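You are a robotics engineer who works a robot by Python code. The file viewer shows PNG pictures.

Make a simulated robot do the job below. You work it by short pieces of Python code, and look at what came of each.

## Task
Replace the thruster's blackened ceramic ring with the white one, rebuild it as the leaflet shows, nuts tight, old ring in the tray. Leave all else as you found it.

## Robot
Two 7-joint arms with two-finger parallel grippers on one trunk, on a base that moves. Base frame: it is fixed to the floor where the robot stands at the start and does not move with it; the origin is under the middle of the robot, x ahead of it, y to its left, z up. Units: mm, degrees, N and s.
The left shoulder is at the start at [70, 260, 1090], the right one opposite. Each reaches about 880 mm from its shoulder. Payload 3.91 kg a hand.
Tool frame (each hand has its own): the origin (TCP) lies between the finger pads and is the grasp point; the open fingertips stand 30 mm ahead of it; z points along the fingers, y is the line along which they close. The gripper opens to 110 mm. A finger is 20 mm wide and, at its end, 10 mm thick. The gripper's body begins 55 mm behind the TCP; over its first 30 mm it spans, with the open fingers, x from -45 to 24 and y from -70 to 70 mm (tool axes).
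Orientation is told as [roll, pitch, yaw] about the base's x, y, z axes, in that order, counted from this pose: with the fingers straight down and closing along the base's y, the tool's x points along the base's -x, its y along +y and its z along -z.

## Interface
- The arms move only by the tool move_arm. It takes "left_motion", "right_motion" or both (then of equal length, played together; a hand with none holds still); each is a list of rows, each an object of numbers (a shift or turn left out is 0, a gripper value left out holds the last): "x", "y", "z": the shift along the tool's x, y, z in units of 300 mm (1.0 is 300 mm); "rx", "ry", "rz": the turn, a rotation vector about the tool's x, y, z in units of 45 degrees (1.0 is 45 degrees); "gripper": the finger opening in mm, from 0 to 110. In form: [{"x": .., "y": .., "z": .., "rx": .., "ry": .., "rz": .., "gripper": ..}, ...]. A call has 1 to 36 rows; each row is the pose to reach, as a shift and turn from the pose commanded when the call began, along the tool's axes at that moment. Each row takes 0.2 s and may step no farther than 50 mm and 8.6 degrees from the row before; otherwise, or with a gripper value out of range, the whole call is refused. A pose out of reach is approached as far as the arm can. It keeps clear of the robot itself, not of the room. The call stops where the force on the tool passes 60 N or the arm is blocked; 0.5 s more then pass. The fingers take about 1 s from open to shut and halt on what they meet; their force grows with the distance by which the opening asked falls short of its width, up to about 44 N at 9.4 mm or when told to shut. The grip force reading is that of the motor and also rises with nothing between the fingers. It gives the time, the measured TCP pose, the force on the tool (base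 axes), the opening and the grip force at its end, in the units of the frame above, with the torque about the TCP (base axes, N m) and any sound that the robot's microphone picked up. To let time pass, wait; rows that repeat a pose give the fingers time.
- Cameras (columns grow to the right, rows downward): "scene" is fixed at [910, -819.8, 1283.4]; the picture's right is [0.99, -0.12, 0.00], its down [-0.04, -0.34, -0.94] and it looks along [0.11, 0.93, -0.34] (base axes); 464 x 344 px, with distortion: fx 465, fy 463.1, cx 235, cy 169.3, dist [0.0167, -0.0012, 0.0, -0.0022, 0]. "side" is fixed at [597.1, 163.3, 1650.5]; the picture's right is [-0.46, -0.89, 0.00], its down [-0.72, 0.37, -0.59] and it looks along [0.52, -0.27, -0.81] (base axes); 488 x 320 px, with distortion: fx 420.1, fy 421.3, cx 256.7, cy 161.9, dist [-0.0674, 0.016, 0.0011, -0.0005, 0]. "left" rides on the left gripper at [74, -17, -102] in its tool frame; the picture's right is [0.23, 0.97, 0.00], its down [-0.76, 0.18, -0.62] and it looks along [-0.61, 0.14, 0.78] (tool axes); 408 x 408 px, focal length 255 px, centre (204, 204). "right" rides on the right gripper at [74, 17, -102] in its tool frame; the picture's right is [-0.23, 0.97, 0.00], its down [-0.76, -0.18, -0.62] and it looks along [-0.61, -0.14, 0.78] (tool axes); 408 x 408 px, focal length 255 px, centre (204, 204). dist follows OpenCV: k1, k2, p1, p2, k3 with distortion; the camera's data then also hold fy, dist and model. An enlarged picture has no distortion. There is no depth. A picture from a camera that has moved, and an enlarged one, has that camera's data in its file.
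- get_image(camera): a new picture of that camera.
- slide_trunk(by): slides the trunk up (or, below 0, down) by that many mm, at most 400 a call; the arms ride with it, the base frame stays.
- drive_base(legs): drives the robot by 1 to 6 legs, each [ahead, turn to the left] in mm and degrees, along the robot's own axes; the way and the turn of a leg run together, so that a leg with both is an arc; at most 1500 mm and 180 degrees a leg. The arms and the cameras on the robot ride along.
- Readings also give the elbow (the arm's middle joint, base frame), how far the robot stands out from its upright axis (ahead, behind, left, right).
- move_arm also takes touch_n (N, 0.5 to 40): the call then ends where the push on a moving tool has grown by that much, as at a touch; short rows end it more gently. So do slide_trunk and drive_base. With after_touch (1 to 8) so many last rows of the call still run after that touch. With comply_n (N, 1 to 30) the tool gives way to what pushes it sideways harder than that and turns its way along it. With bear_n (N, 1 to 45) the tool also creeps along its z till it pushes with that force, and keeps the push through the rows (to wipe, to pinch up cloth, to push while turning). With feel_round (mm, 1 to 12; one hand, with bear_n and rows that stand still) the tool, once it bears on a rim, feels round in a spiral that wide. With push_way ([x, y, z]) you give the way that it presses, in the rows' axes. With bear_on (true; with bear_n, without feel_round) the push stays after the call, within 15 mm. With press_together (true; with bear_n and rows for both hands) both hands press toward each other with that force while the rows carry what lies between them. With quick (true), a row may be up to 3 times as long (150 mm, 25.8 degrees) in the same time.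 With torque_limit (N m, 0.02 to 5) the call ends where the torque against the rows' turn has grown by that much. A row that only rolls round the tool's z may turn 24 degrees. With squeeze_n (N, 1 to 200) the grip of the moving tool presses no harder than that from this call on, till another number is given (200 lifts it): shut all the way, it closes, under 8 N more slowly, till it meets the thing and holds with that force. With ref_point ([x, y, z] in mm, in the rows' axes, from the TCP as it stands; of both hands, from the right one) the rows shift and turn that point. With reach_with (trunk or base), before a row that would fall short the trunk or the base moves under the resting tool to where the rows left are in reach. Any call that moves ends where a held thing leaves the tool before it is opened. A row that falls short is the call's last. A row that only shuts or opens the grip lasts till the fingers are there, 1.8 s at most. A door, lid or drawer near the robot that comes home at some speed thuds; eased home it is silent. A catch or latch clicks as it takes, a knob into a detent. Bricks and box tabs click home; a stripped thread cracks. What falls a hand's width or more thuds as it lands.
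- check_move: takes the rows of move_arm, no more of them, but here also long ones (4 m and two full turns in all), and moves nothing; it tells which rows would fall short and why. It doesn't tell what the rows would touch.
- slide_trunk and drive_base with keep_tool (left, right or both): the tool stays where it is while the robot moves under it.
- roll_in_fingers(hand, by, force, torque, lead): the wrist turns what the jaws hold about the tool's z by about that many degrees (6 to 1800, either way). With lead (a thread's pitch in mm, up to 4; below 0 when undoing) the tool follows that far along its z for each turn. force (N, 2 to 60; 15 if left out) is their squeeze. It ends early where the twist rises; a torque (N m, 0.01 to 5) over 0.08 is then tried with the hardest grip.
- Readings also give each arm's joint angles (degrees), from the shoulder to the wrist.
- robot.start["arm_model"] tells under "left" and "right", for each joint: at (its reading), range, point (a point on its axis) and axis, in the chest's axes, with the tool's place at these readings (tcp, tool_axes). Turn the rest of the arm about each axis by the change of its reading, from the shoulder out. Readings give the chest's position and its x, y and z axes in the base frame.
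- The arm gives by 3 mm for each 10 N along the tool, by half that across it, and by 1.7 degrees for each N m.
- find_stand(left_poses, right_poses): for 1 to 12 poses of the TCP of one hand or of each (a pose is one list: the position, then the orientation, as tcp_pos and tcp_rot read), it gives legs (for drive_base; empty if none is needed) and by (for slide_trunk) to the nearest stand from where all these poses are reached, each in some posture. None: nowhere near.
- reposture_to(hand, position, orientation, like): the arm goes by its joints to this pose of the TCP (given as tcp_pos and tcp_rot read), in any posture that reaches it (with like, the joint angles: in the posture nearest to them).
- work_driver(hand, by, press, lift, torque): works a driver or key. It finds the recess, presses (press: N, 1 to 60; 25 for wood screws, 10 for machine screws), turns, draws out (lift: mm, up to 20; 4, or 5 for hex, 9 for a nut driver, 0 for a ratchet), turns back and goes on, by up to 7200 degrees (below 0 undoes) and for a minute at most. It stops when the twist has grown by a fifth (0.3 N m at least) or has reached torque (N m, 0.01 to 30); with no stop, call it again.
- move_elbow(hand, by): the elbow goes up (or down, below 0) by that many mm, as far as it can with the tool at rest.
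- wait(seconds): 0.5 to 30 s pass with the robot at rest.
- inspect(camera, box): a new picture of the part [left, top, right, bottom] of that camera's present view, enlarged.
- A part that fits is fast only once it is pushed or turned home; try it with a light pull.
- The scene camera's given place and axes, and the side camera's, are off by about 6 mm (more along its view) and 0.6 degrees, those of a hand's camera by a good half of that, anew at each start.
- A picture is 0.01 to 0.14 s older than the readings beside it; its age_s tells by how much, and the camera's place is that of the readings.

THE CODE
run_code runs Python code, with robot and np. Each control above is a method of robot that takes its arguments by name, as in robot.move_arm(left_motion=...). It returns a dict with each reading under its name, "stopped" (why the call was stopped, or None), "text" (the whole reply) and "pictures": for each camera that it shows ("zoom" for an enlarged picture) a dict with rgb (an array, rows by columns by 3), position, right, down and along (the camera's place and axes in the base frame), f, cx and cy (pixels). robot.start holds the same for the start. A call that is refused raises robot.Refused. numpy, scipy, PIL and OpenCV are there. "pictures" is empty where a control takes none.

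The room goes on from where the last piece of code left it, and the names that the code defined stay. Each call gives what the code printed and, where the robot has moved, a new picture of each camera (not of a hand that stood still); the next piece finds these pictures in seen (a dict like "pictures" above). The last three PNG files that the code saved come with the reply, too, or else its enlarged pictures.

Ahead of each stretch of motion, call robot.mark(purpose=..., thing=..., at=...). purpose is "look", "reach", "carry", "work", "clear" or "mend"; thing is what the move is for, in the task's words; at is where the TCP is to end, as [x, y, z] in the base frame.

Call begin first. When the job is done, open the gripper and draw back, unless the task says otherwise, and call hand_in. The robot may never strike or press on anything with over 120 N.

Request:
begin()

```text
The code runs in /workdir/runs/start0.
time: 0.0
left_tcp_pos: [572.7, 268.2, 1045.2]
left_tcp_rot: [0.0, 0.1, 0.0]
left_ft_force: [-0.2, 0.6, -0.2]
left_torque: [0.01, -0.02, -0.01]
left_width: 110.1
left_grip_force: 0.2
left_joint angles: [128.5, 23.9, -120.4, 81.2, -83.6, 36.2, 139.8]
left_elbow: [358.9, 387.6, 1298.4]
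right_tcp_pos: [350.9, -162.3, 1062.8]
right_tcp_rot: [0.1, 0.0, -0.1]
right_ft_force: [0.7, 0.0, -0.4]
right_torque: [-0.02, 0.0, -0.02]
right_width: 110.0
right_grip_force: 0.0
right_joint angles: [132.4, 28.4, -88.4, 132.9, -78.0, 41.7, -160.4]
right_elbow: [325.5, -412.2, 1325.3]
trunk travel left (down, up): [-600.0, 340.0]
robot x, y, heading: [-1.4, -2.5, -0.1]
stands out: [627.0, 284.0, 472.0, 475.0]
chest position: [0.9, -0.0, 1089.9]
chest axes: [[1.0, 0.0, -0.0002], [0.0, 1.0, 0.0], [0.0002, 0.0, 1.0]]
at 0 s; pictures: scene, right, left, side
```

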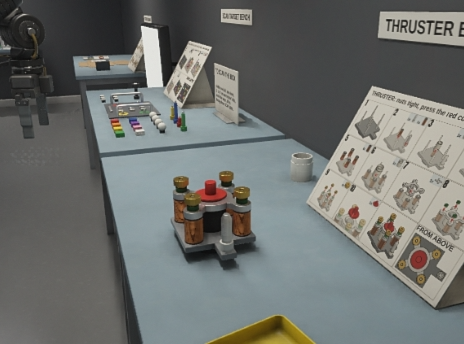

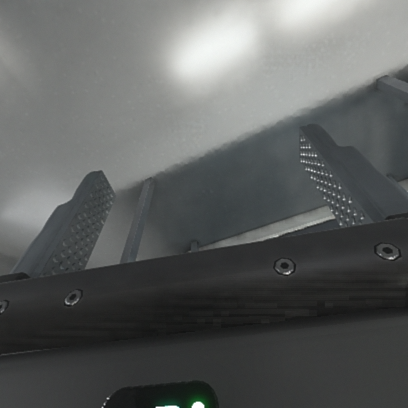

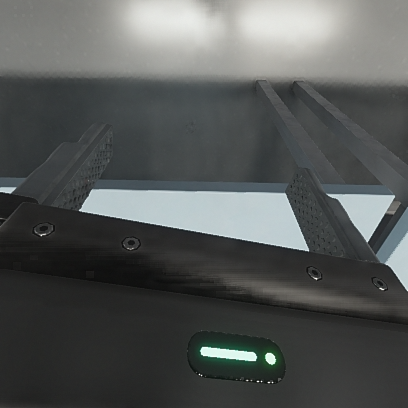

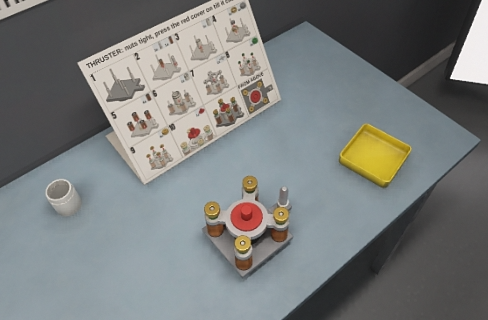

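```python
from PIL import Image
import os
def save(p,name):
    Image.fromarray(p['rgb'].astype(np.uint8)).save(name)
def zoom(cam,box,name=None):
    r=robot.inspect(camera=cam,box=box)
    p=r['pictures']['zoom']
    if name: save(p,name)
    return p
p=zoom('side',[70,0,290,190],'a.png'); print(p['rgb'].shape,{k:v for k,v in p.items() if k!='rgb'})
p=zoom('scene',[300,80,464,315],'b.png'); print(p['rgb'].shape)
p=zoom('scene',[160,160,270,275],'c.png'); print(p['rgb'].shape)
print(robot.start.keys()); print(robot.start['arm_model'])
```

```text
(321, 488, 3) {'position': array([ 597.1,  163.3, 1650.5]), 'right': array([-0.4613, -0.8873,  0.    ]), 'down': array([-0.7156,  0.372 , -0.5912]), 'along': array([ 0.5245, -0.2727, -0.8065]), 'f': 696.4, 'cx': 374.2, 'cy': 274.0, 'age_s': 0.018}
(348, 464, 3)
(348, 464, 3)
dict_keys(['stopped', 'text', 'time', 'left_tcp_pos', 'left_tcp_rot', 'left_ft_force', 'left_torque', 'left_width', 'left_grip_force', 'left_joint angles', 'left_elbow', 'right_tcp_pos', 'right_tcp_rot', 'right_ft_force', 'right_torque', 'right_width', 'right_grip_force', 'right_joint angles', 'right_elbow', 'trunk travel left (down, up)', 'robot x, y, heading', 'stands out', 'chest position', 'chest axes', 'pictures', 'arm_model'])
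{'left': {'at': [128.54, 23.9, -120.41, 81.22, -83.65, 36.17, 139.84], 'range': [[-66.0, 170.0], [-23.0, 147.0], [-147.0, 147.0], [2.0, 144.0], [-84.0, 84.0], [-115.0, 115.0], [-172.0, 172.0]], 'point': [[69.8, 187.8, 0.1], [69.8, 260.1, 0.1], [151.0, 306.1, 64.8], [358.6, 389.0, 210.2], [538.1, 238.6, 207.8], [573.1, 268.1, 145.2], [573.1, 268.1, 90.2]], 'axis': [[0.0, -1.0, 0.0], [-0.6231, 0.0, 0.7821], [-0.7151, -0.4051, -0.5697], [0.3771, 0.4627, -0.8023], [-0.6169, -0.5207, -0.5902], [-0.6449, 0.7643, -0.0002], [-0.0003, 0.0001, 1.0]], 'slides': [False, False, False, False, False, False, False], 'tcp': [573.1, 268.1, -44.8], 'tool_axes': [[-1.0, 0.0001, -0.0003], [0.0001, 1.0, -0.0001], [0.0003, -0.0001, -1.0]]}, 'right': {'at': [132.39, 28.43, -88.45, 132.86, -78.04, 41.69, -160.38], 'range': [[-66.0, 170.0], [-23.0, 147.0], [-147.0, 147.0], [2.0, 144.0], [-84.0, 84.0], [-115.0, 115.0], [-172.0, 172.0]], 'point': [[69.8, -187.8, 0.1], [69.8, -260.2, 0.1], [143.5, -314.2, 67.4], [325.9, -413.1, 235.0], [301.8, -180.6, 220.1], [350.5, -163.3, 162.3], [350.6, -163.2, 107.3]], 'axis': [[0.0, -1.0, 0.0], [0.6743, 0.0, -0.7385], [0.6494, -0.4761, 0.593], [-0.6836, -0.0238, 0.7295], [0.7027, 0.2489, 0.6665], [-0.3349, 0.9423, 0.0012], [0.0014, 0.0017, -1.0]], 'slides': [False, False, False, False, False, False, False], 'tcp': [350.8, -162.9, -27.7], 'tool_axes': [[-1.0, 0.001, -0.0014], [0.001, 1.0, 0.0017], [0.0014, 0.0017, -1.0]]}}
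at 0 s; pictures: a.png, b.png, c.png
```

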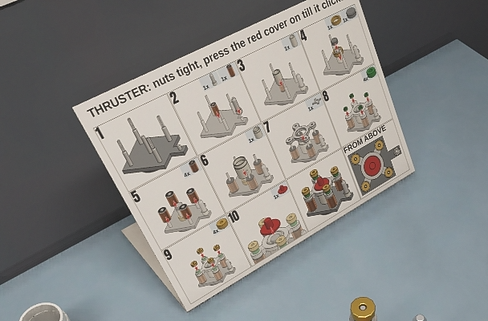

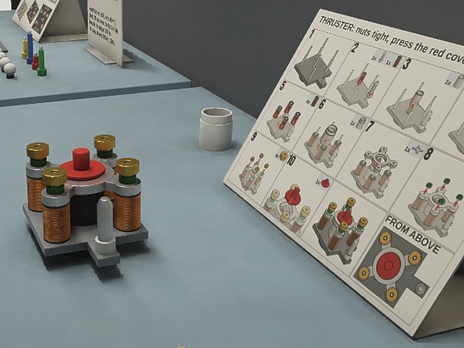

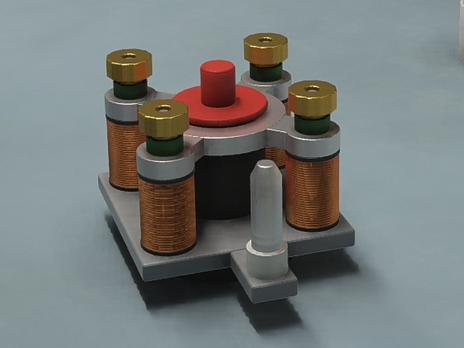

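```python
def zs(cam,box,name,s=2):
    p=zoom(cam,box)
    im=Image.fromarray(p['rgb'].astype(np.uint8)); im=im.resize((im.width*s,im.height*s),Image.LANCZOS); im.save(name); return p
zs('side',[85,35,175,110],'a.png');zs('side',[170,0,260,75],'b.png');zs('side',[110,90,200,180],'c.png')
```

```text
at 0 s; pictures: a.png, b.png, c.png
```

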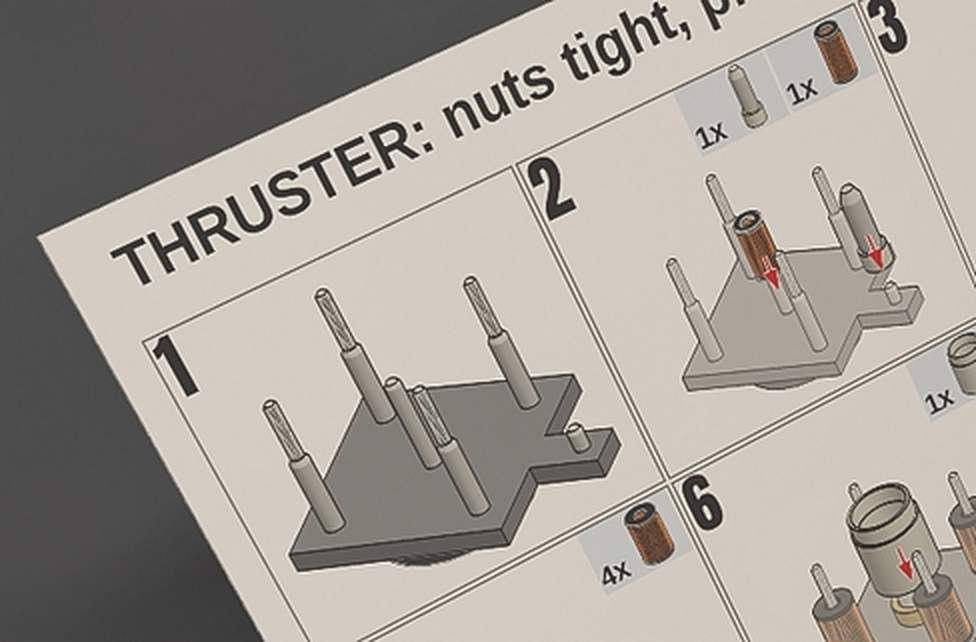

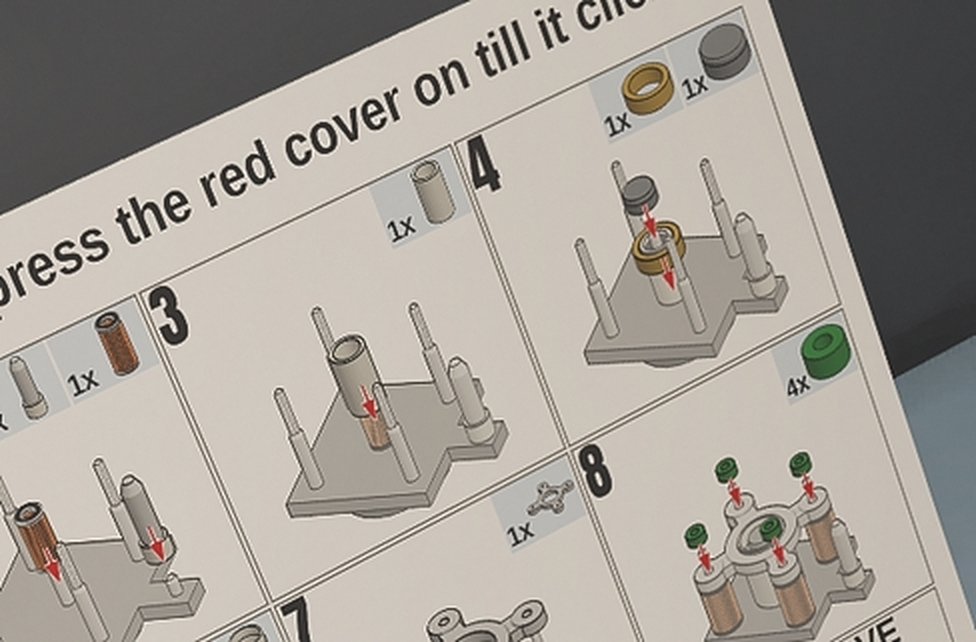

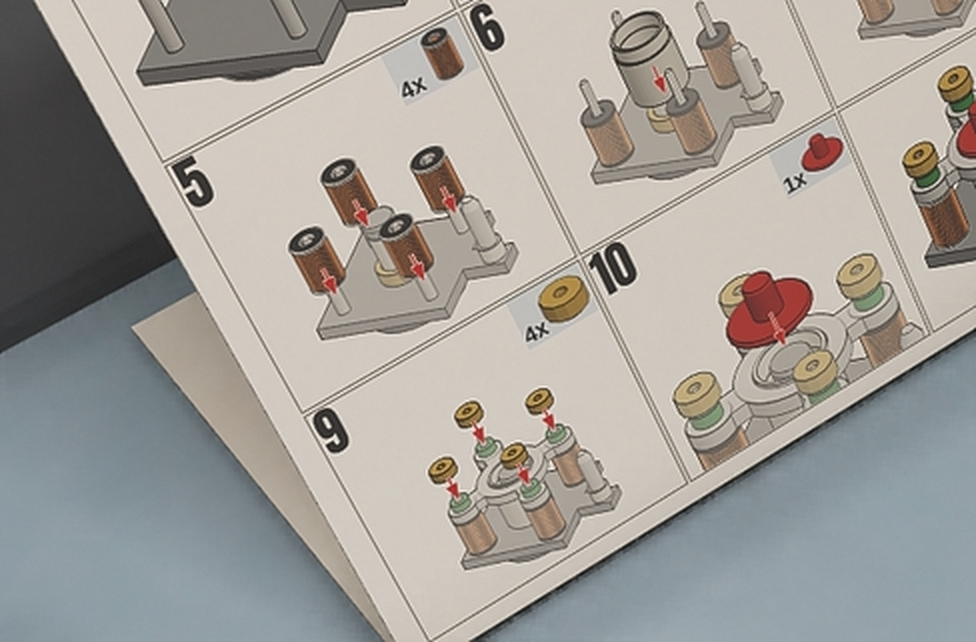

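```python
zs('side',[160,50,240,115],'a.png');zs('side',[205,35,285,115],'b.png');zs('side',[170,90,255,155],'c.png')
```

```text
at 0 s; pictures: a.png, b.png, c.png
```

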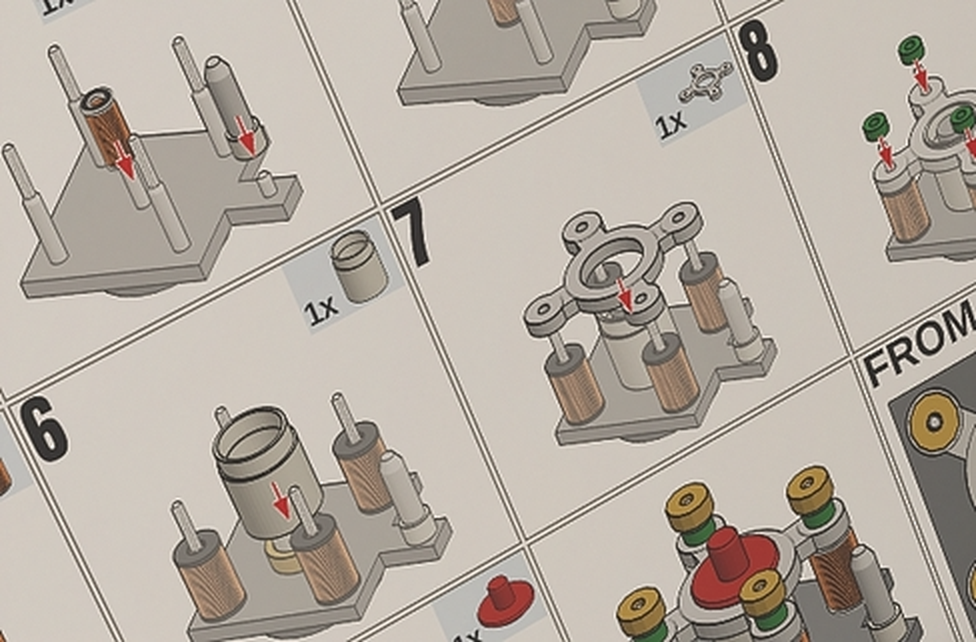

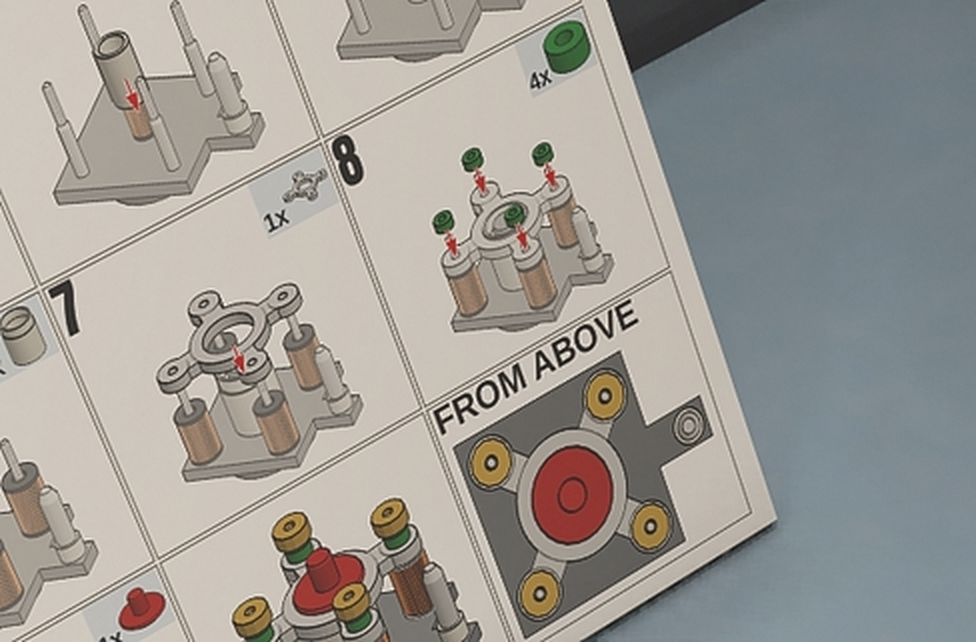

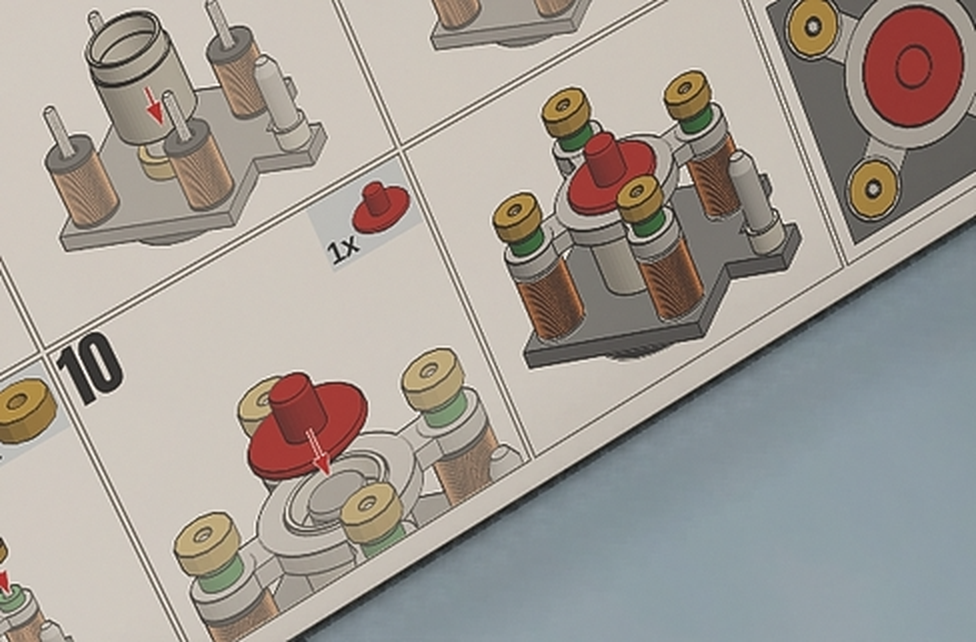

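```python
Z={}
Z['side_t']=zs('side',[185,170,315,280],'a.png');Z['scene_t']=zs('scene',[160,165,270,272],'b.png');Z['scene_r']=zs('scene',[270,140,335,190],'c.png')
for k,p in Z.items(): print(k,p['rgb'].shape,{a:v for a,v in p.items() if a!='rgb'})
```

```text
side_t (321, 488, 3) {'position': array([ 597.1,  163.3, 1650.5]), 'right': array([-0.4613, -0.8873,  0.    ]), 'down': array([-0.7156,  0.372 , -0.5912]), 'along': array([ 0.5245, -0.2727, -0.8065]), 'f': 1222.3, 'cx': 263.5, 'cy': -23.6, 'age_s': 0.018}
scene_t (348, 464, 3) {'position': array([ 910. , -819.8, 1283.4]), 'right': array([ 0.9933, -0.1158,  0.    ]), 'down': array([-0.0392, -0.3361, -0.941 ]), 'along': array([ 0.109 ,  0.9347, -0.3383]), 'f': 1506.6, 'cx': 296.4, 'cy': 13.9, 'age_s': 0.021}
scene_r (348, 464, 3) {'position': array([ 910. , -819.8, 1283.4]), 'right': array([ 0.9933, -0.1158,  0.    ]), 'down': array([-0.0392, -0.3361, -0.941 ]), 'along': array([ 0.109 ,  0.9347, -0.3383]), 'f': 3223.7, 'cx': -236.4, 'cy': 203.9, 'age_s': 0.021}
at 0 s; pictures: a.png, b.png, c.png
```

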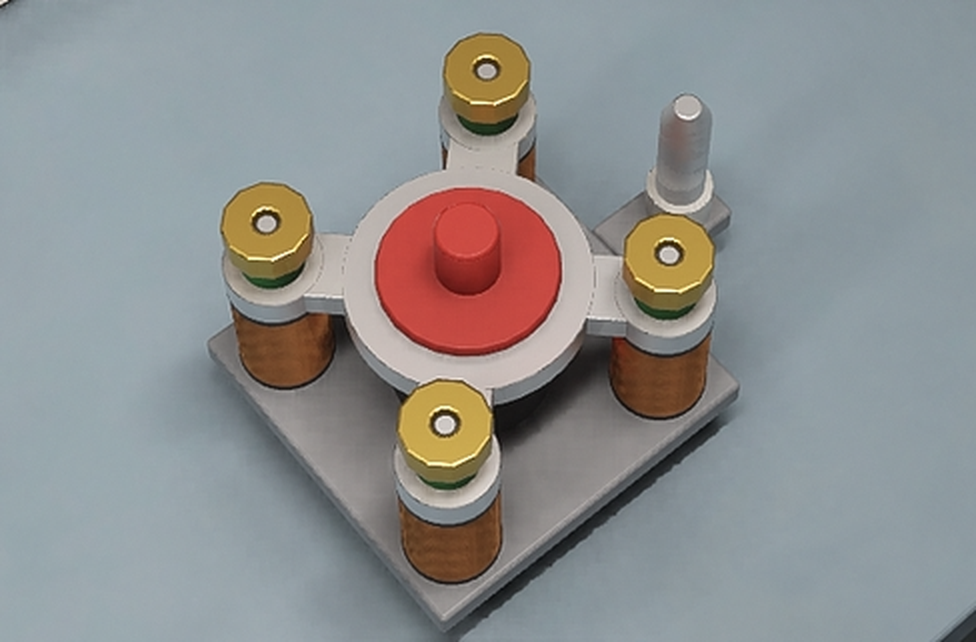

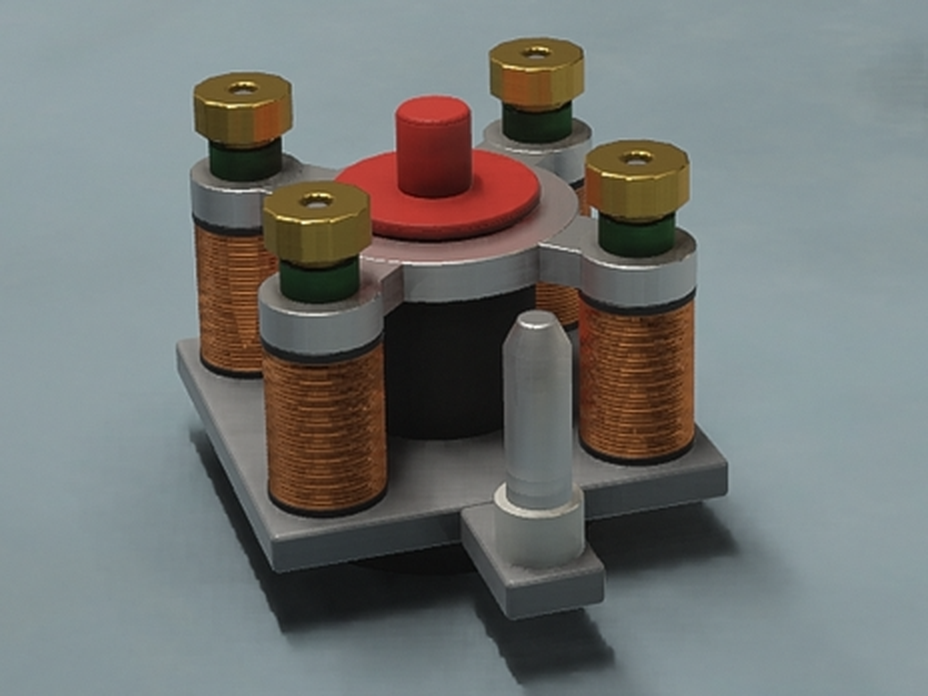

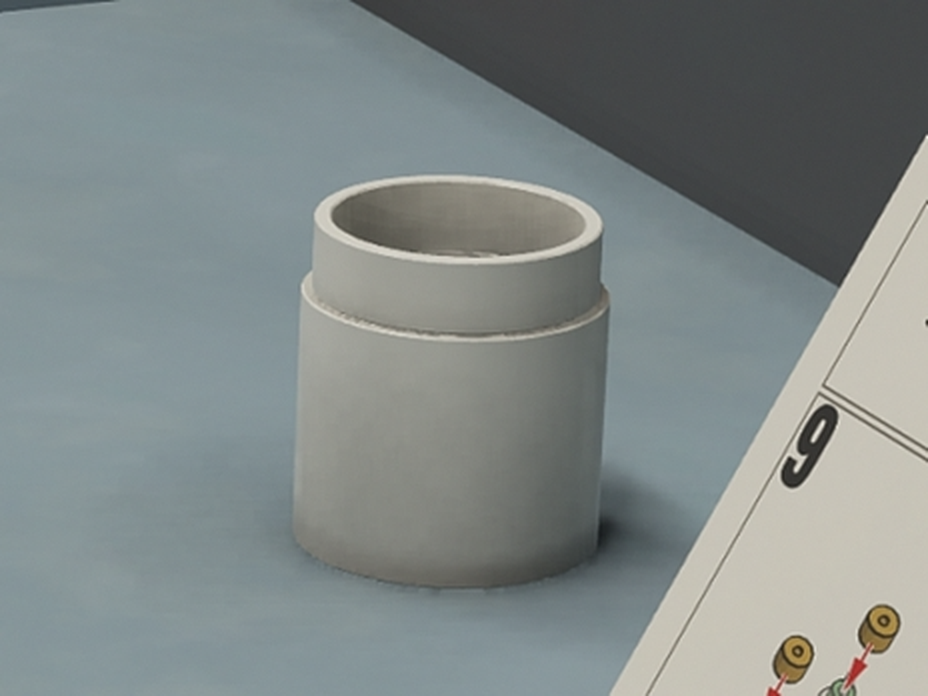

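```python
def ray(p,u,v,s=1):
    # u,v in picture scaled by s (pixel centre convention)
    u=(u+0.5)/s-0.5; v=(v+0.5)/s-0.5
    d=np.array(p['along'])+np.array(p['right'])*(u-p['cx'])/p['f']+np.array(p['down'])*(v-p['cy'])/p.get('fy',p['f'])
    return np.array(p['position'],float),d/np.linalg.norm(d)
def tri(*rays):
    A=np.zeros((3,3));b=np.zeros(3)
    for o,d in rays:
        M=np.eye(3)-np.outer(d,d);A+=M;b+=M@o
    x=np.linalg.solve(A,b)
    return x,[round(float(np.linalg.norm(np.cross(x-o,d))),1) for o,d in rays]
def onz(r,z):
    o,d=r; return o+d*(z-o[2])/d[2]
def proj(p,X,s=1):
    d=np.array(X,float)-p['position']; z=d@p['along']
    u=p['cx']+p['f']*(d@p['right'])/z; v=p['cy']+p.get('fy',p['f'])*(d@p['down'])/z
    return np.array([(u+0.5)*s-0.5,(v+0.5)*s-0.5])
np.set_printoptions(precision=1,suppress=True)
a=Z['side_t'];b=Z['scene_t']
pts={'nA(+x,-y)':((486,69),(637,158)),'nB(+x,+y)':((266,221),(536,51)),'nC(-x,+y)':((444,423),(243,88)),'nD(-x,-y)':((668,253),(317,201)),'knob':((467,230),(433,109)),'cath':((687,107),(535,318)),
'cornerD':((741,387),(274,542)),'cornerC':((443,617),(177,343))}
for k,(u,v) in pts.items(): print(k,*tri(ray(a,*u,2),ray(b,*v,2)))
Z['side_r']=zs('side',[30,165,100,225],'a.png');Z['side_tr']=zs('side',[325,110,425,200],'b.png');Z['scene_tr']=zs('scene',[195,270,335,344],'c.png')
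```

```text
nA(+x,-y) [1012.3  -35.7  959. ] [1.9, 1.9]
nB(+x,+y) [992.4  54.6 959.2] [1.9, 1.9]
nC(-x,+y) [901.8  34.9 958.6] [1.7, 1.7]
nD(-x,-y) [921.5 -55.4 959. ] [1.5, 1.5]
knob [957.   -0.9 963.1] [1.7, 1.7]
cath [977.5 -95.7 939.5] [1.5, 1.5]
cornerD [905.8 -80.5 868.2] [1.9, 1.9]
cornerC [878.2  49.4 868.5] [1.1, 1.1]
at 0 s; pictures: a.png, b.png, c.png
```

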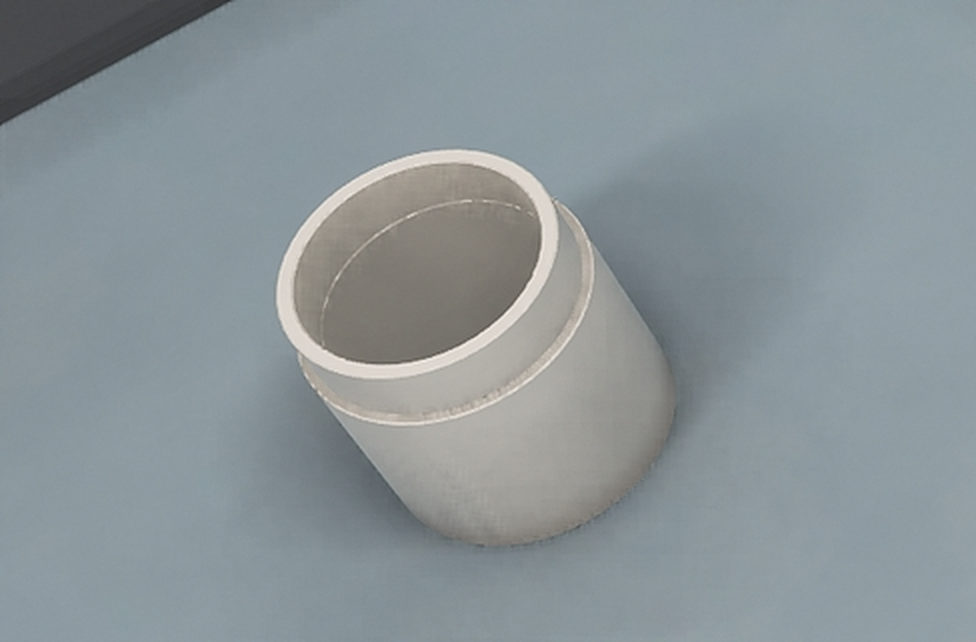

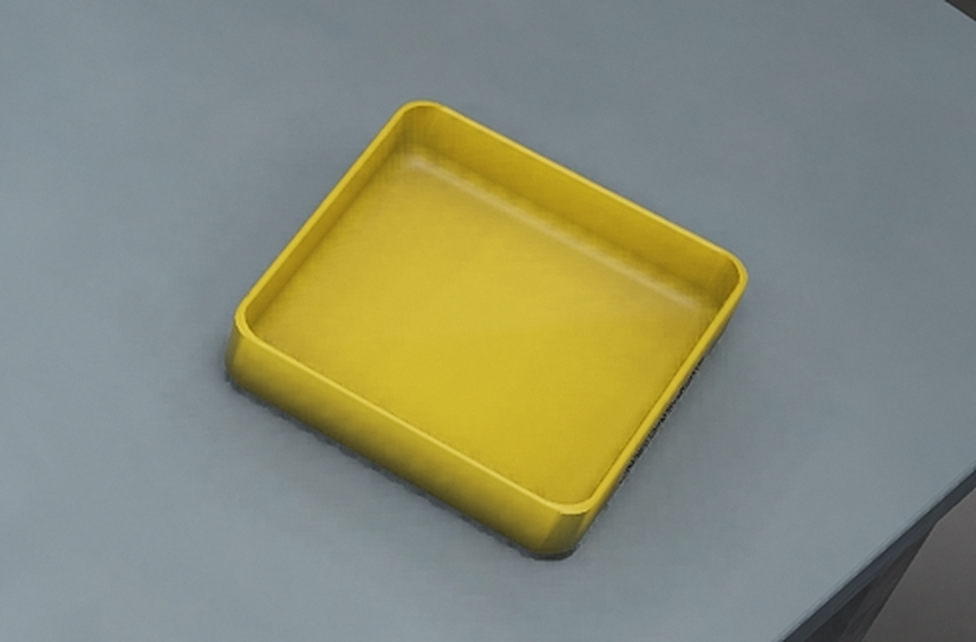

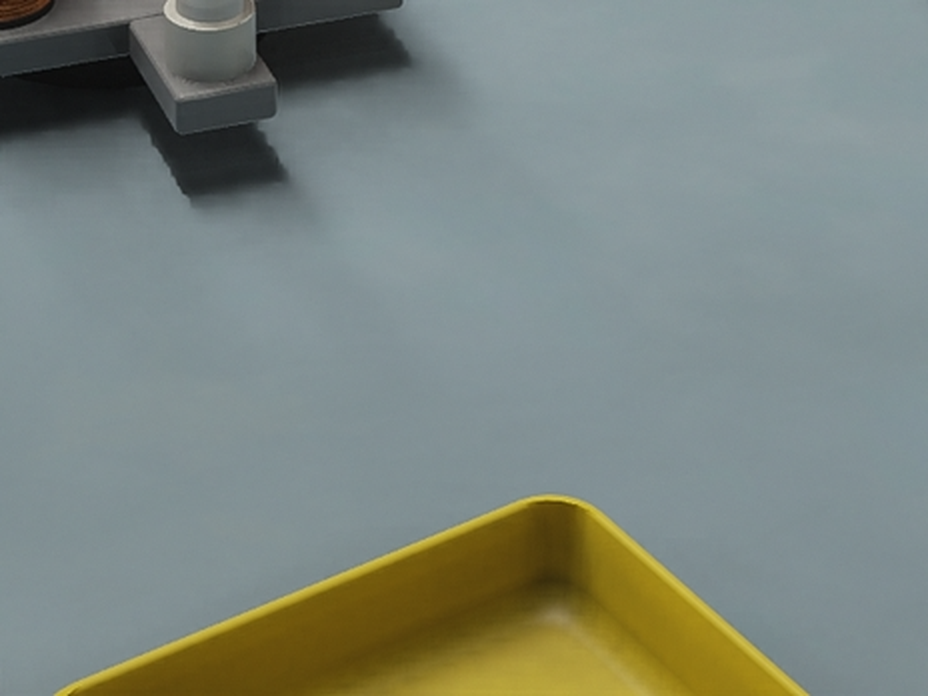

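```python
print('ring top',*tri(ray(Z['side_r'],417,263,2),ray(Z['scene_r'],459,219,2)))
print('tray corner',*tri(ray(Z['side_tr'],415,100,2),ray(Z['scene_tr'],553,496,2)))
# ring dims
p=Z['scene_r']; X,_=tri(ray(Z['side_r'],417,263,2),ray(Z['scene_r'],459,219,2))
dep=(X-p['position'])@p['along']; print(dep,'top od',(604-314)/2/p['f']*dep,'id',(586-331)/2/p['f']*dep,'od',(609-301)/2/p['f']*dep)
for z in (835,840,845,850): print(z,proj(p,[X[0],X[1],z],2),proj(Z['side_r'],[X[0],X[1],z],2))
for uv in [(415,100),(748,272),(578,513),(234,322)]: print(onz(ray(Z['side_tr'],*uv,2),875))
S=robot.start['pictures']['side']; print({k:v for k,v in S.items() if k!='rgb'})
for uv in [(305,22),(479,141),(285,319),(0,190),(143,184),(281,101),(105,137)]: print(uv,onz(ray(S,*uv),845))
p=Z['scene_t']
def wid(p,X,du): return du/2/p['f']*((np.array(X)-p['position'])@p['along'])
print('nut',wid(p,[921,-55,955],372-263),'spacer',wid(p,[921,-55,945],359-280),'lug',wid(p,[921,-55,935],383-259),'knob',wid(p,[957,0,955],471-397))
p=Z['side_t']
print('nut',wid(p,[901,35,959],494-397),'cover',wid(p,[957,0,940],562-375),'spider',wid(p,[957,0,935],594-343),'arm',wid(p,[985,-18,935],520-449),'stud',wid(p,[901,35,959],20),'hole',wid(p,[901,35,959],31))
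for z in range(860,965,5): print(z,proj(Z['scene_t'],[921.5+2,-55.4-13,z],2))
```

```text
ring top [1219.9  321.1  899.8] [2.5, 2.5]
tray corner [1031.4 -349.7  927.9] [14.8, 14.8]
1229.9690128925365 top od 55.32323320079964 id 48.6462912627721 od 58.75708905464238
835 [432.7 543.9] [529.4 415.7]
840 [434.  519.9] [520.8 403.7]
845 [435.2 495.7] [512.1 391.5]
850 [436.4 471.5] [503.3 379.3]
[1081.7 -390.1  875. ]
[ 968.8 -442.8  875. ]
[ 918.  -332.8  875. ]
[1030.1 -279.7  875. ]
{'position': array([ 597.1,  163.3, 1650.5]), 'right': array([-0.5, -0.9,  0. ]), 'down': array([-0.7,  0.4, -0.6]), 'along': array([ 0.5, -0.3, -0.8]), 'f': 420.1, 'cx': 256.7, 'cy': 161.9, 'fy': 421.3, 'dist': array([-0.1,  0. ,  0. , -0. ,  0. ]), 'model': 'radial', 'age_s': 0.018}
(305, 22) [1533.2 -494.4  845. ]
(479, 141) [ 924.5 -625.1  845. ]
(285, 319) [774.8  11.3 845. ]
(0, 190) [1319.5  443.5  845. ]
(143, 184) [1185.5  150.8  845. ]
(281, 101) [1268.8 -258.8  845. ]
(105, 137) [1362.7  190.2  845. ]
nut 29.921653232443912 spacer 21.775031235895394 lug 34.31774814814815 knob 21.672672149210143
nut 29.84191191605989 cover 61.67937976356051 spider 83.20293819438763 arm 24.104590325615643 stud 6.152971529084513 hole 9.537105870080996
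860 [331.5 545.3]
865 [330.9 529.6]
870 [330.4 513.8]
875 [329.9 497.9]
880 [329.4 482. ]
885 [328.8 466. ]
890 [328.3 450. ]
895 [327.8 433.8]
900 [327.2 417.7]
905 [326.7 401.4]
910 [326.1 385.1]
915 [325.6 368.7]
920 [325.  352.3]
925 [324.5 335.7]
930 [323.9 319.1]
935 [323.4 302.5]
940 [322.8 285.8]
945 [322.3 269. ]
950 [321.7 252.1]
955 [321.1 235.2]
960 [320.6 218.2]
at 0 s; pictures: none, as the robot has not moved
```

```python
from scipy.spatial.transform import Rotation as Rot
H=12.4
C0=np.array([957,-0.5,0.])
eu=np.array([np.cos(np.radians(H)),np.sin(np.radians(H)),0]);ev=np.array([-eu[1],eu[0],0])
def B(u,v,z): return C0+u*eu+v*ev+np.array([0,0,z])
def toB(p): d=np.array(p)-C0; return np.array([d@eu,d@ev,d[2]])
for uv in [(415,100),(748,272),(578,513),(234,322)]: print(toB(onz(ray(Z['side_tr'],*uv,2),865)))
print(toB([1220,321,900]))
def P(p,yaw,pitch=0): return [float(x) for x in p]+[0,pitch,yaw]
ring=[1220,321,900];tray=B(-40,-360,930)
for yaw in (H,H-45,H-90):
    print(yaw)
    print(' LR',robot.find_stand(left_poses=[P(ring,yaw),P(B(0,0,930),yaw),P(B(0,0,1050),yaw)],right_poses=[P(tray,yaw),P(B(0,0,930),yaw),P(B(0,0,1050),yaw)])['text'])
    print(' L',robot.find_stand(left_poses=[P(ring,yaw),P(B(0,0,930),yaw),P(B(0,0,1050),yaw),P(tray,yaw)])['text'])
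    print(' R',robot.find_stand(right_poses=[P(ring,yaw),P(B(0,0,930),yaw),P(B(0,0,1050),yaw),P(tray,yaw)])['text'])
zs('scene',[0,0,200,344],'a.png');zs('left',[0,0,408,260],'b.png');zs('right',[0,0,408,300],'c.png')
```

```text
[  42.7 -415.6  865. ]
[ -80.5 -443.2  865. ]
[-106.8 -323.3  865. ]
[  15.7 -295.2  865. ]
[325.9 257.5 900. ]
12.4
 LR legs: [[600.0, 0.0]]
by: 0.0
 L legs: [[0.0, -8.1], [530.3, 0.0], [0.0, -21.9]]
by: -100.0
 R legs: [[0.0, 18.4], [474.3, 0.0], [0.0, 41.6]]
by: -100.0
-32.6
 LR legs: [[0.0, 15.9], [546.0, 0.0], [0.0, -30.9]]
by: 0.0
 L legs: [[0.0, -15.9], [546.0, 0.0], [0.0, 0.9]]
by: 0.0
 R legs: [[0.0, 23.2], [571.2, 0.0], [0.0, -8.2]]
by: 0.0
-77.6
 LR legs: [[600.0, 0.0]]
by: 0.0
 L legs: [[0.0, -8.1], [530.3, 0.0], [0.0, -21.9]]
by: -100.0
 R legs: [[0.0, 18.4], [474.3, 0.0], [0.0, 41.6]]
by: -100.0
at 0 s; pictures: scene, side, a.png, b.png, c.png
```

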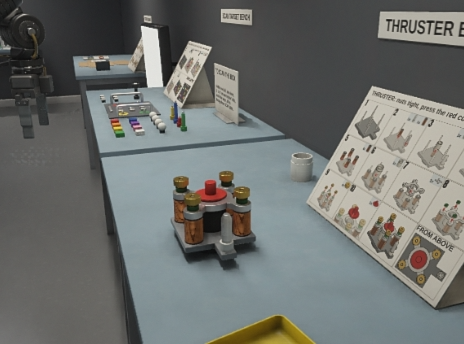

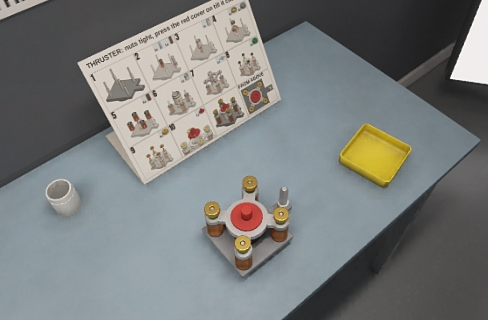

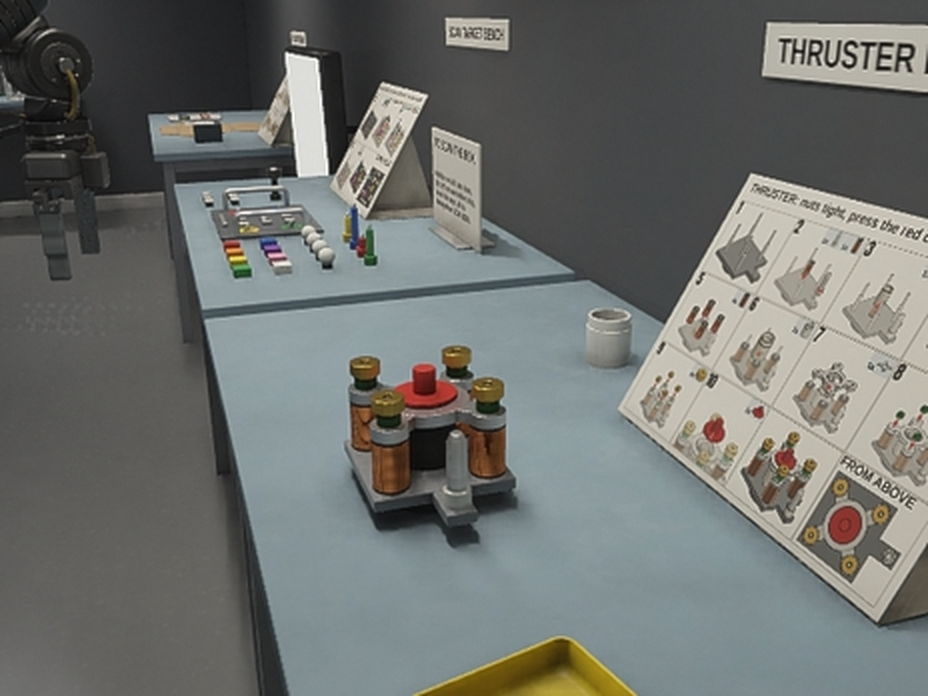

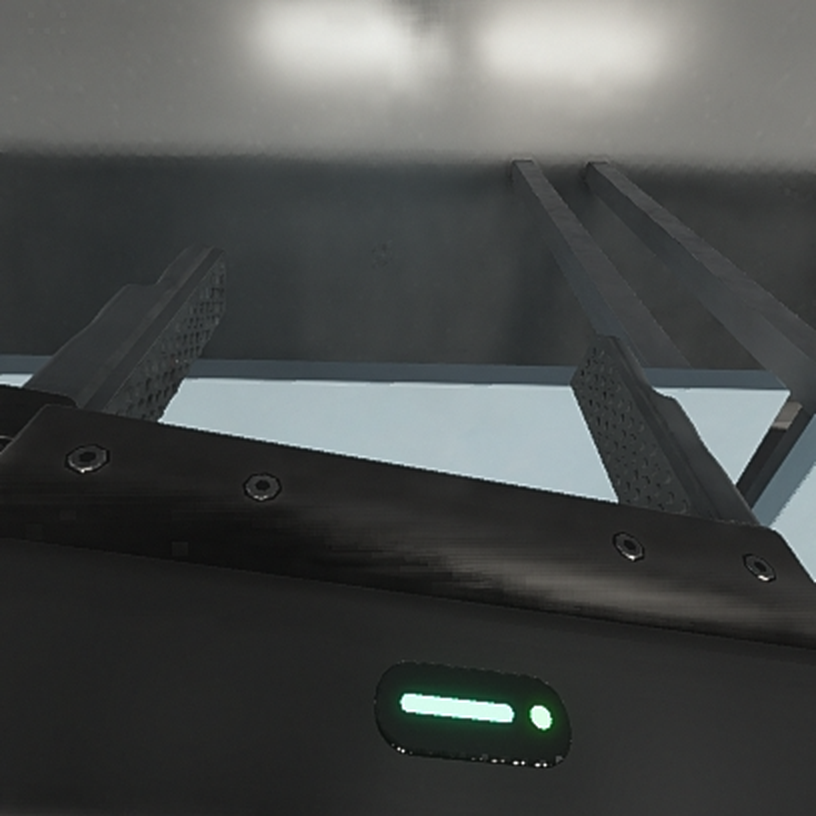

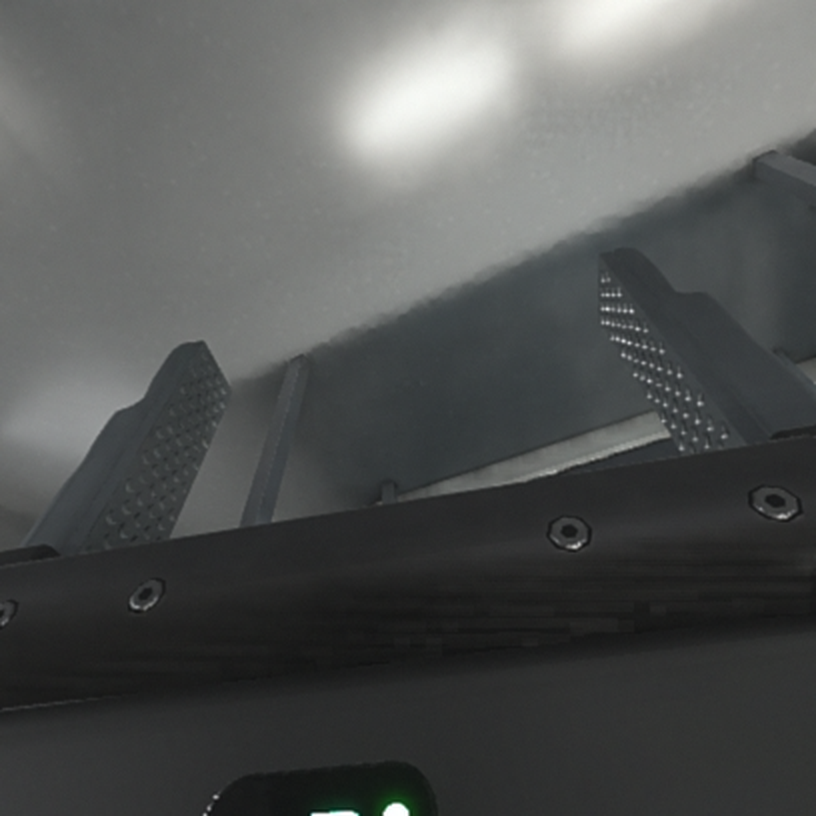

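```python
from scipy.optimize import least_squares
AM=robot.start['arm_model']
R0=np.diag([-1.,1,-1])
def Rrpy(rpy): return Rot.from_euler('xyz',rpy,degrees=True).as_matrix()@R0
def rotm(a,t):
    a=np.array(a)/np.linalg.norm(a);K=np.array([[0,-a[2],a[1]],[a[2],0,-a[0]],[-a[1],a[0],0]])
    return np.eye(3)+np.sin(t)*K+(1-np.cos(t))*K@K
def fk(h,q):
    m=AM[h];R=np.eye(3);t=np.zeros(3);el=None
    for i in range(7):
        Ri=rotm(m['axis'][i],np.radians(q[i]-m['at'][i]));p=np.array(m['point'][i])
        if i==3: el=R@p+t
        t=R@(p-Ri@p)+t;R=R@Ri
    return R@np.array(m['tcp'])+t,R@np.array(m['tool_axes']).T,el
def ik(h,p,Rm,q0=None,w=0.02):
    m=AM[h];rg=np.array(m['range']);mid=rg.mean(1);half=(rg[:,1]-rg[:,0])/2
    q0=np.clip(np.array(m['at'] if q0 is None else q0),rg[:,0]+1,rg[:,1]-1)
    def f(q):
        pp,RR,_=fk(h,q)
        return np.r_[pp-p,Rot.from_matrix(RR@Rm.T).as_rotvec()*300,((q-mid)/half)**4*1.0]
    s=least_squares(f,q0,bounds=(rg[:,0],rg[:,1]),max_nfev=60)
    return s.x,np.linalg.norm(s.fun[:6]),np.minimum(s.x-rg[:,0],rg[:,1]-s.x)
def test(h,base,hd,cz,p,yaw,q0=None):
    Rz=Rot.from_euler('z',hd,degrees=True).as_matrix()
    pc=Rz.T@(np.array(p)-np.array([base[0],base[1],cz]))
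    q,e,mg=ik(h,pc,Rz.T@Rrpy([0,0,yaw]),q0)
    return q,e,mg
np.set_printoptions(precision=0,suppress=True,linewidth=200)
for h in ('left','right'):
  sg=1 if h=='left' else -1
  for cz in (1090,1200):
    for (x,y) in [(400,0),(480,0),(400,150),(480,150),(480,260),(600,260),(700,260),(750,260),(400,400),(400,-150)]:
        q,e,mg=test(h,[0,0],0,cz,[x,y*sg,950],-90 )
        print(h,cz,x,y,q,round(e,1),mg.min().round(),fk(h,q)[2])
```

```text
left 1090 400 0 [ 126.   -0. -108.  113.  -59.   26.  115.] 0.0 23.0 [383. 229. 213.]
left 1090 480 0 [ 123.   -2. -114.   97.  -61.   30.   99.] 0.0 21.0 [392. 220. 198.]
left 1090 400 150 [ 128.   22. -113.  130.  -62.   22.  107.] 0.0 14.0 [363. 374. 213.]
left 1090 480 150 [ 126.   19. -118.  112.  -63.   25.   91.] 0.0 21.0 [376. 358. 202.]
left 1090 480 260 [ 128.   34. -124.  115.  -67.   24.   77.] 0.0 17.0 [339. 447. 191.]
left 1090 600 260 [ 122.   22. -129.   82.  -68.   32.   57.] 0.0 16.0 [387. 378. 172.]
left 1090 700 260 [ 109.    2. -147.   33.  -73.   57.   30.] 2.1 0.0 [436. 253. 101.]
left 1090 750 260 [ 108.    1. -147.   30.  -67.   56.   34.] 37.2 0.0 [439. 253.  90.]
left 1090 400 400 [ 141.   57. -133.  127.  -76.   21.   63.] 0.0 8.0 [228. 565. 162.]
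left 1090 400 -150 [ 125.  -22. -106.   85.  -62.   34.  111.] 0.0 1.0 [353.  89. 186.]
left 1200 400 0 [ 110.   -3. -112.  113.  -61.   10.  115.] 0.0 20.0 [426. 211. 121.]
left 1200 480 0 [ 109.   -3. -115.   96.  -62.   16.   99.] 0.0 20.0 [430. 215. 110.]
left 1200 400 150 [ 112.   19. -117.  130.  -62.    4.  106.] 0.0 14.0 [415. 359. 123.]
left 1200 480 150 [ 110.   19. -119.  112.  -63.   10.   90.] 0.0 21.0 [419. 357. 115.]
left 1200 480 260 [ 112.   35. -121.  115.  -66.    8.   77.] 0.0 18.0 [378. 454. 106.]
left 1200 600 260 [ 108.   24. -123.   82.  -66.   19.   57.] 0.0 18.0 [414. 393.  91.]
left 1200 700 260 [ 100.    5. -137.   36.  -68.   42.   35.] 0.0 10.0 [447. 274.  42.]
left 1200 750 260 [  97.    1. -147.   25.  -60.   52.   38.] 27.6 0.0 [449. 250.  19.]
left 1200 400 400 [ 119.   61. -127.  127.  -73.    4.   63.] 0.0 11.0 [261. 577.  84.]
left 1200 400 -150 [100. -23. -99.  81. -78.  11. 104.] 0.1 0.0 [402.  84.  55.]
right 1090 400 0 [ 126.   -0. -108.  114.  -59.   26.  -65.] 0.0 23.0 [ 382. -228.  214.]
right 1090 480 0 [ 124.   -2. -114.   97.  -61.   30.  -81.] 0.0 21.0 [ 391. -220.  198.]
right 1090 400 150 [ 128.   22. -113.  130.  -62.   22.  -73.] 0.0 14.0 [ 363. -374.  213.]
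right 1090 480 150 [ 126.   19. -118.  112.  -63.   25.  -89.] 0.0 21.0 [ 376. -358.  202.]
right 1090 480 260 [ 128.   33. -124.  115.  -67.   24. -103.] 0.0 17.0 [ 339. -447.  191.]
right 1090 600 260 [ 122.   22. -129.   83.  -68.   32. -123.] 0.0 16.0 [ 387. -377.  173.]
right 1090 700 260 [ 109.    2. -147.   33.  -73.   57. -149.] 2.1 0.0 [ 436. -254.  101.]
right 1090 750 260 [ 108.    1. -147.   30.  -67.   56. -146.] 37.2 0.0 [ 439. -253.   90.]
right 1090 400 400 [ 141.   57. -133.  127.  -76.   21. -117.] 0.0 8.0 [ 228. -565.  162.]
right 1090 400 -150 [ 125.  -22. -106.   85.  -62.   35.  -68.] 0.0 1.0 [352. -88. 187.]
right 1200 400 0 [ 111.   -3. -112.  113.  -61.   10.  -65.] 0.0 20.0 [ 426. -211.  122.]
right 1200 480 0 [ 109.   -3. -115.   96.  -62.   16.  -81.] 0.0 20.0 [ 430. -215.  111.]
right 1200 400 150 [ 112.   19. -117.  130.  -62.    4.  -74.] 0.0 14.0 [ 415. -359.  123.]
right 1200 480 150 [ 111.   19. -119.  112.  -63.   10.  -90.] 0.0 21.0 [ 418. -357.  115.]
right 1200 480 260 [ 112.   35. -122.  115.  -66.    8. -103.] 0.0 18.0 [ 378. -454.  106.]
right 1200 600 260 [ 108.   24. -124.   83.  -66.   19. -122.] 0.0 18.0 [ 413. -392.   93.]
right 1200 700 260 [ 101.    6. -140.   39.  -64.   44. -141.] 0.0 7.0 [ 446. -278.   49.]
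right 1200 750 260 [  97.    1. -147.   25.  -60.   52. -142.] 27.6 0.0 [ 449. -250.   19.]
right 1200 400 400 [ 119.   61. -127.  127.  -73.    4. -117.] 0.0 11.0 [ 261. -577.   84.]
right 1200 400 -150 [100. -23. -99.  81. -79.  11. -76.] 0.1 0.0 [402. -84.  55.]
at 0 s; pictures: none, as the robot has not moved
```

```python
import cv2
np.set_printoptions(precision=1,suppress=True,linewidth=200)
def rayraw(p,u,v):
    K=np.array([[p['f'],0,p['cx']],[0,p.get('fy',p['f']),p['cy']],[0,0,1]])
    x,y=cv2.undistortPoints(np.array([[[u,v]]],float),K,np.array(p.get('dist',np.zeros(5)),float))[0,0]
    d=p['along']+x*p['right']+y*p['down'];return np.array(p['position'],float),d/np.linalg.norm(d)
Sc=robot.start['pictures']['scene']
for uv in [(305,22),(479,141),(285,319),(143,184),(281,101),(105,137)]: print(uv,toB(onz(rayraw(S,*uv),835)))
for uv in [(101,156),(140,343),(294,138),(307,204),(436,309)]: print(uv,toB(onz(rayraw(Sc,*uv),835)))
print('leaflet top left',toB(tri(rayraw(S,79,62),rayraw(Sc,373,85))[0]))
def endof(legs):
    x=y=t=0
    for a,tn in legs:
        t2=t+tn/2;x+=a*np.cos(np.radians(t2));y+=a*np.sin(np.radians(t2));t+=tn
    return toB([x,y,0])[:2],t
for u in (300,380,460,540,620):
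    r=robot.find_stand(left_poses=[P(B(u,257,950),0)]); print(u,r['text'].replace('\n',' '), endof(r['legs']) if r.get('legs') else None)
```

```text
(305, 22) [ 470.4 -622.6  835. ]
(479, 141) [-170.  -623.4  835. ]
(285, 319) [-175.8   49.6  835. ]
(143, 184) [263.4  98.  835. ]
(281, 101) [ 256.4 -326.5  835. ]
(105, 137) [449.5  99.4 835. ]
(101, 156) [-165.9  639.2  835. ]
(140, 343) [-173.8 -246.5  835. ]
(294, 138) [487.7 629.6 835. ]
(307, 204) [266.6 103.7 835. ]
(436, 309) [ 270.3 -319.4  835. ]
leaflet top left [ 407.2   93.6 1107.4]
300 legs: [[600.0, 0.0]] by: 0.0 (array([-348.6,   77.1]), 0.0)
380 legs: [[675.0, 0.0]] by: 0.0 (array([-275.3,   61. ]), 0.0)
460 legs: [[0.0, 6.3], [679.2, 0.0], [0.0, -21.3]] by: 0.0 (array([-259.2,  133.8]), -15.0)
540 legs: [[750.0, 0.0], [0.0, -15.0]] by: 100.0 (array([-202.1,   44.9]), -15.0)
620 legs: [[750.0, 0.0], [0.0, -15.0]] by: 100.0 (array([-202.1,   44.9]), -15.0)
at 0 s; pictures: scene, side
```

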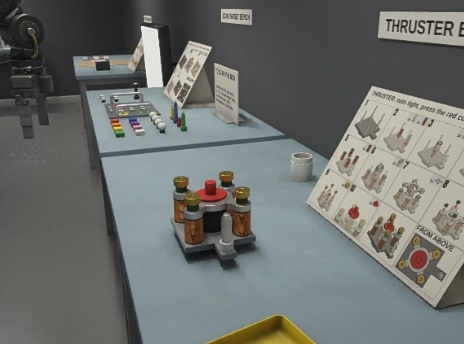

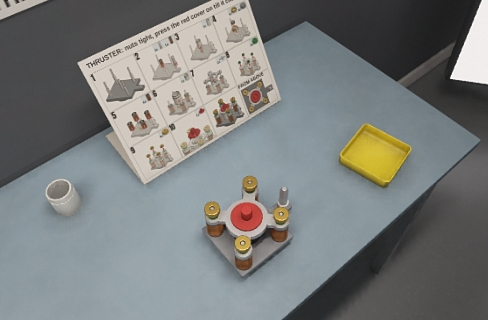

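```python
base=[555,0]
for h,p,yaws in [('left',[1220,321,905],(0,-30,-77.6)),('left',[1220,321,1050],(0,-77.6)),('left',B(0,0,930),(-77.6,-167.6)),('left',B(0,0,1050),(-77.6,-167.6)),
  ('right',B(0,0,930),(-77.6,-167.6)),('right',B(-46,46,975),(-77.6,-167.6)),('right',B(46,46,975),(-167.6,)),('right',B(-46,-46,975),(-167.6,)),('right',B(-32,-370,910),(-77.6,-167.6)),('right',B(-100,-180,865),(-167.6,)),('right',B(150,-180,865),(-167.6,)),('right',B(150,0,865),(-167.6,)),('right',B(-100,-230,865),(-167.6,))]:
    for y in yaws:
        q,e,mg=test(h,base,0,1090,p,y); print(h,np.array(p),y,q.round(),round(e,1),mg.min().round(),mg.argmin()+1)
```

```text
left [1220  321  905] 0 [ 111.   18. -132.   55.  -71.   36.  126.] 0.0 13.0 5
left [1220  321  905] -30 [ 111.   18. -133.   56.  -71.   36.   96.] 0.0 13.0 5
left [1220  321  905] -77.6 [ 111.   18. -133.   56.  -70.   36.   49.] 0.0 14.0 5
left [1220  321 1050] 0 [ 121.    8. -147.   40.  -84.   58.  109.] 6.4 0.0 3
left [1220  321 1050] -77.6 [ 121.    8. -147.   40.  -84.   58.   31.] 6.4 0.0 3
left [957.   -0.5 930. ] -77.6 [ 123.   -1. -108.  113.  -60.   23.  127.] 0.0 22.0 2
left [957.   -0.5 930. ] -167.6 [ 123.   -1. -109.  113.  -59.   23.   38.] 0.0 22.0 2
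left [ 957.    -0.5 1050. ] -77.6 [ 138.    2. -105.  107.  -61.   41.  123.] 0.0 23.0 5
left [ 957.    -0.5 1050. ] -167.6 [ 138.    2. -106.  107.  -60.   41.   33.] 0.0 24.0 5
right [957.   -0.5 930. ] -77.6 [ 123.   -1. -109.  114.  -59.   23.  -77.] 0.0 22.0 2
right [957.   -0.5 930. ] -167.6 [ 123.   -1. -109.  114.  -59.   23.   13.] 0.0 22.0 2
right [902.2  34.5 975. ] -77.6 [ 130.   -5. -101.  116.  -58.   29.  -67.] 0.0 18.0 2
right [902.2  34.5 975. ] -167.6 [ 130.   -5. -101.  116.  -58.   29.   23.] 0.0 18.0 2
right [992.   54.3 975. ] -167.6 [ 128.   -8. -109.   97.  -60.   34.    5.] 0.0 15.0 2
right [922.  -55.3 975. ] -167.6 [ 130.    8. -105.  126.  -59.   27.   18.] 0.0 18.0 4
right [1005.2 -368.7  910. ] -77.6 [ 128.   50. -129.  119.  -72.   16. -129.] 0.0 12.0 5
right [1005.2 -368.7  910. ] -167.6 [ 128.   50. -128.  119.  -72.   16.  -39.] 0.0 12.0 5
right [ 898.  -197.8  865. ] -167.6 [ 131.   15. -141.  144.  -38.   -0.    7.] 0.1 0.0 4
right [1142.2 -144.1  865. ] -167.6 [ 110.   12. -122.   84.  -65.   23.  -31.] 0.0 19.0 5
right [1103.5   31.7  865. ] -167.6 [ 110.  -10. -118.   73.  -64.   27.  -17.] 0.0 13.0 2
right [ 908.7 -246.6  865. ] -167.6 [ 123.   33. -128.  144.  -57.    3.   -0.] 0.0 0.0 4
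at 0 s; pictures: none, as the robot has not moved
```

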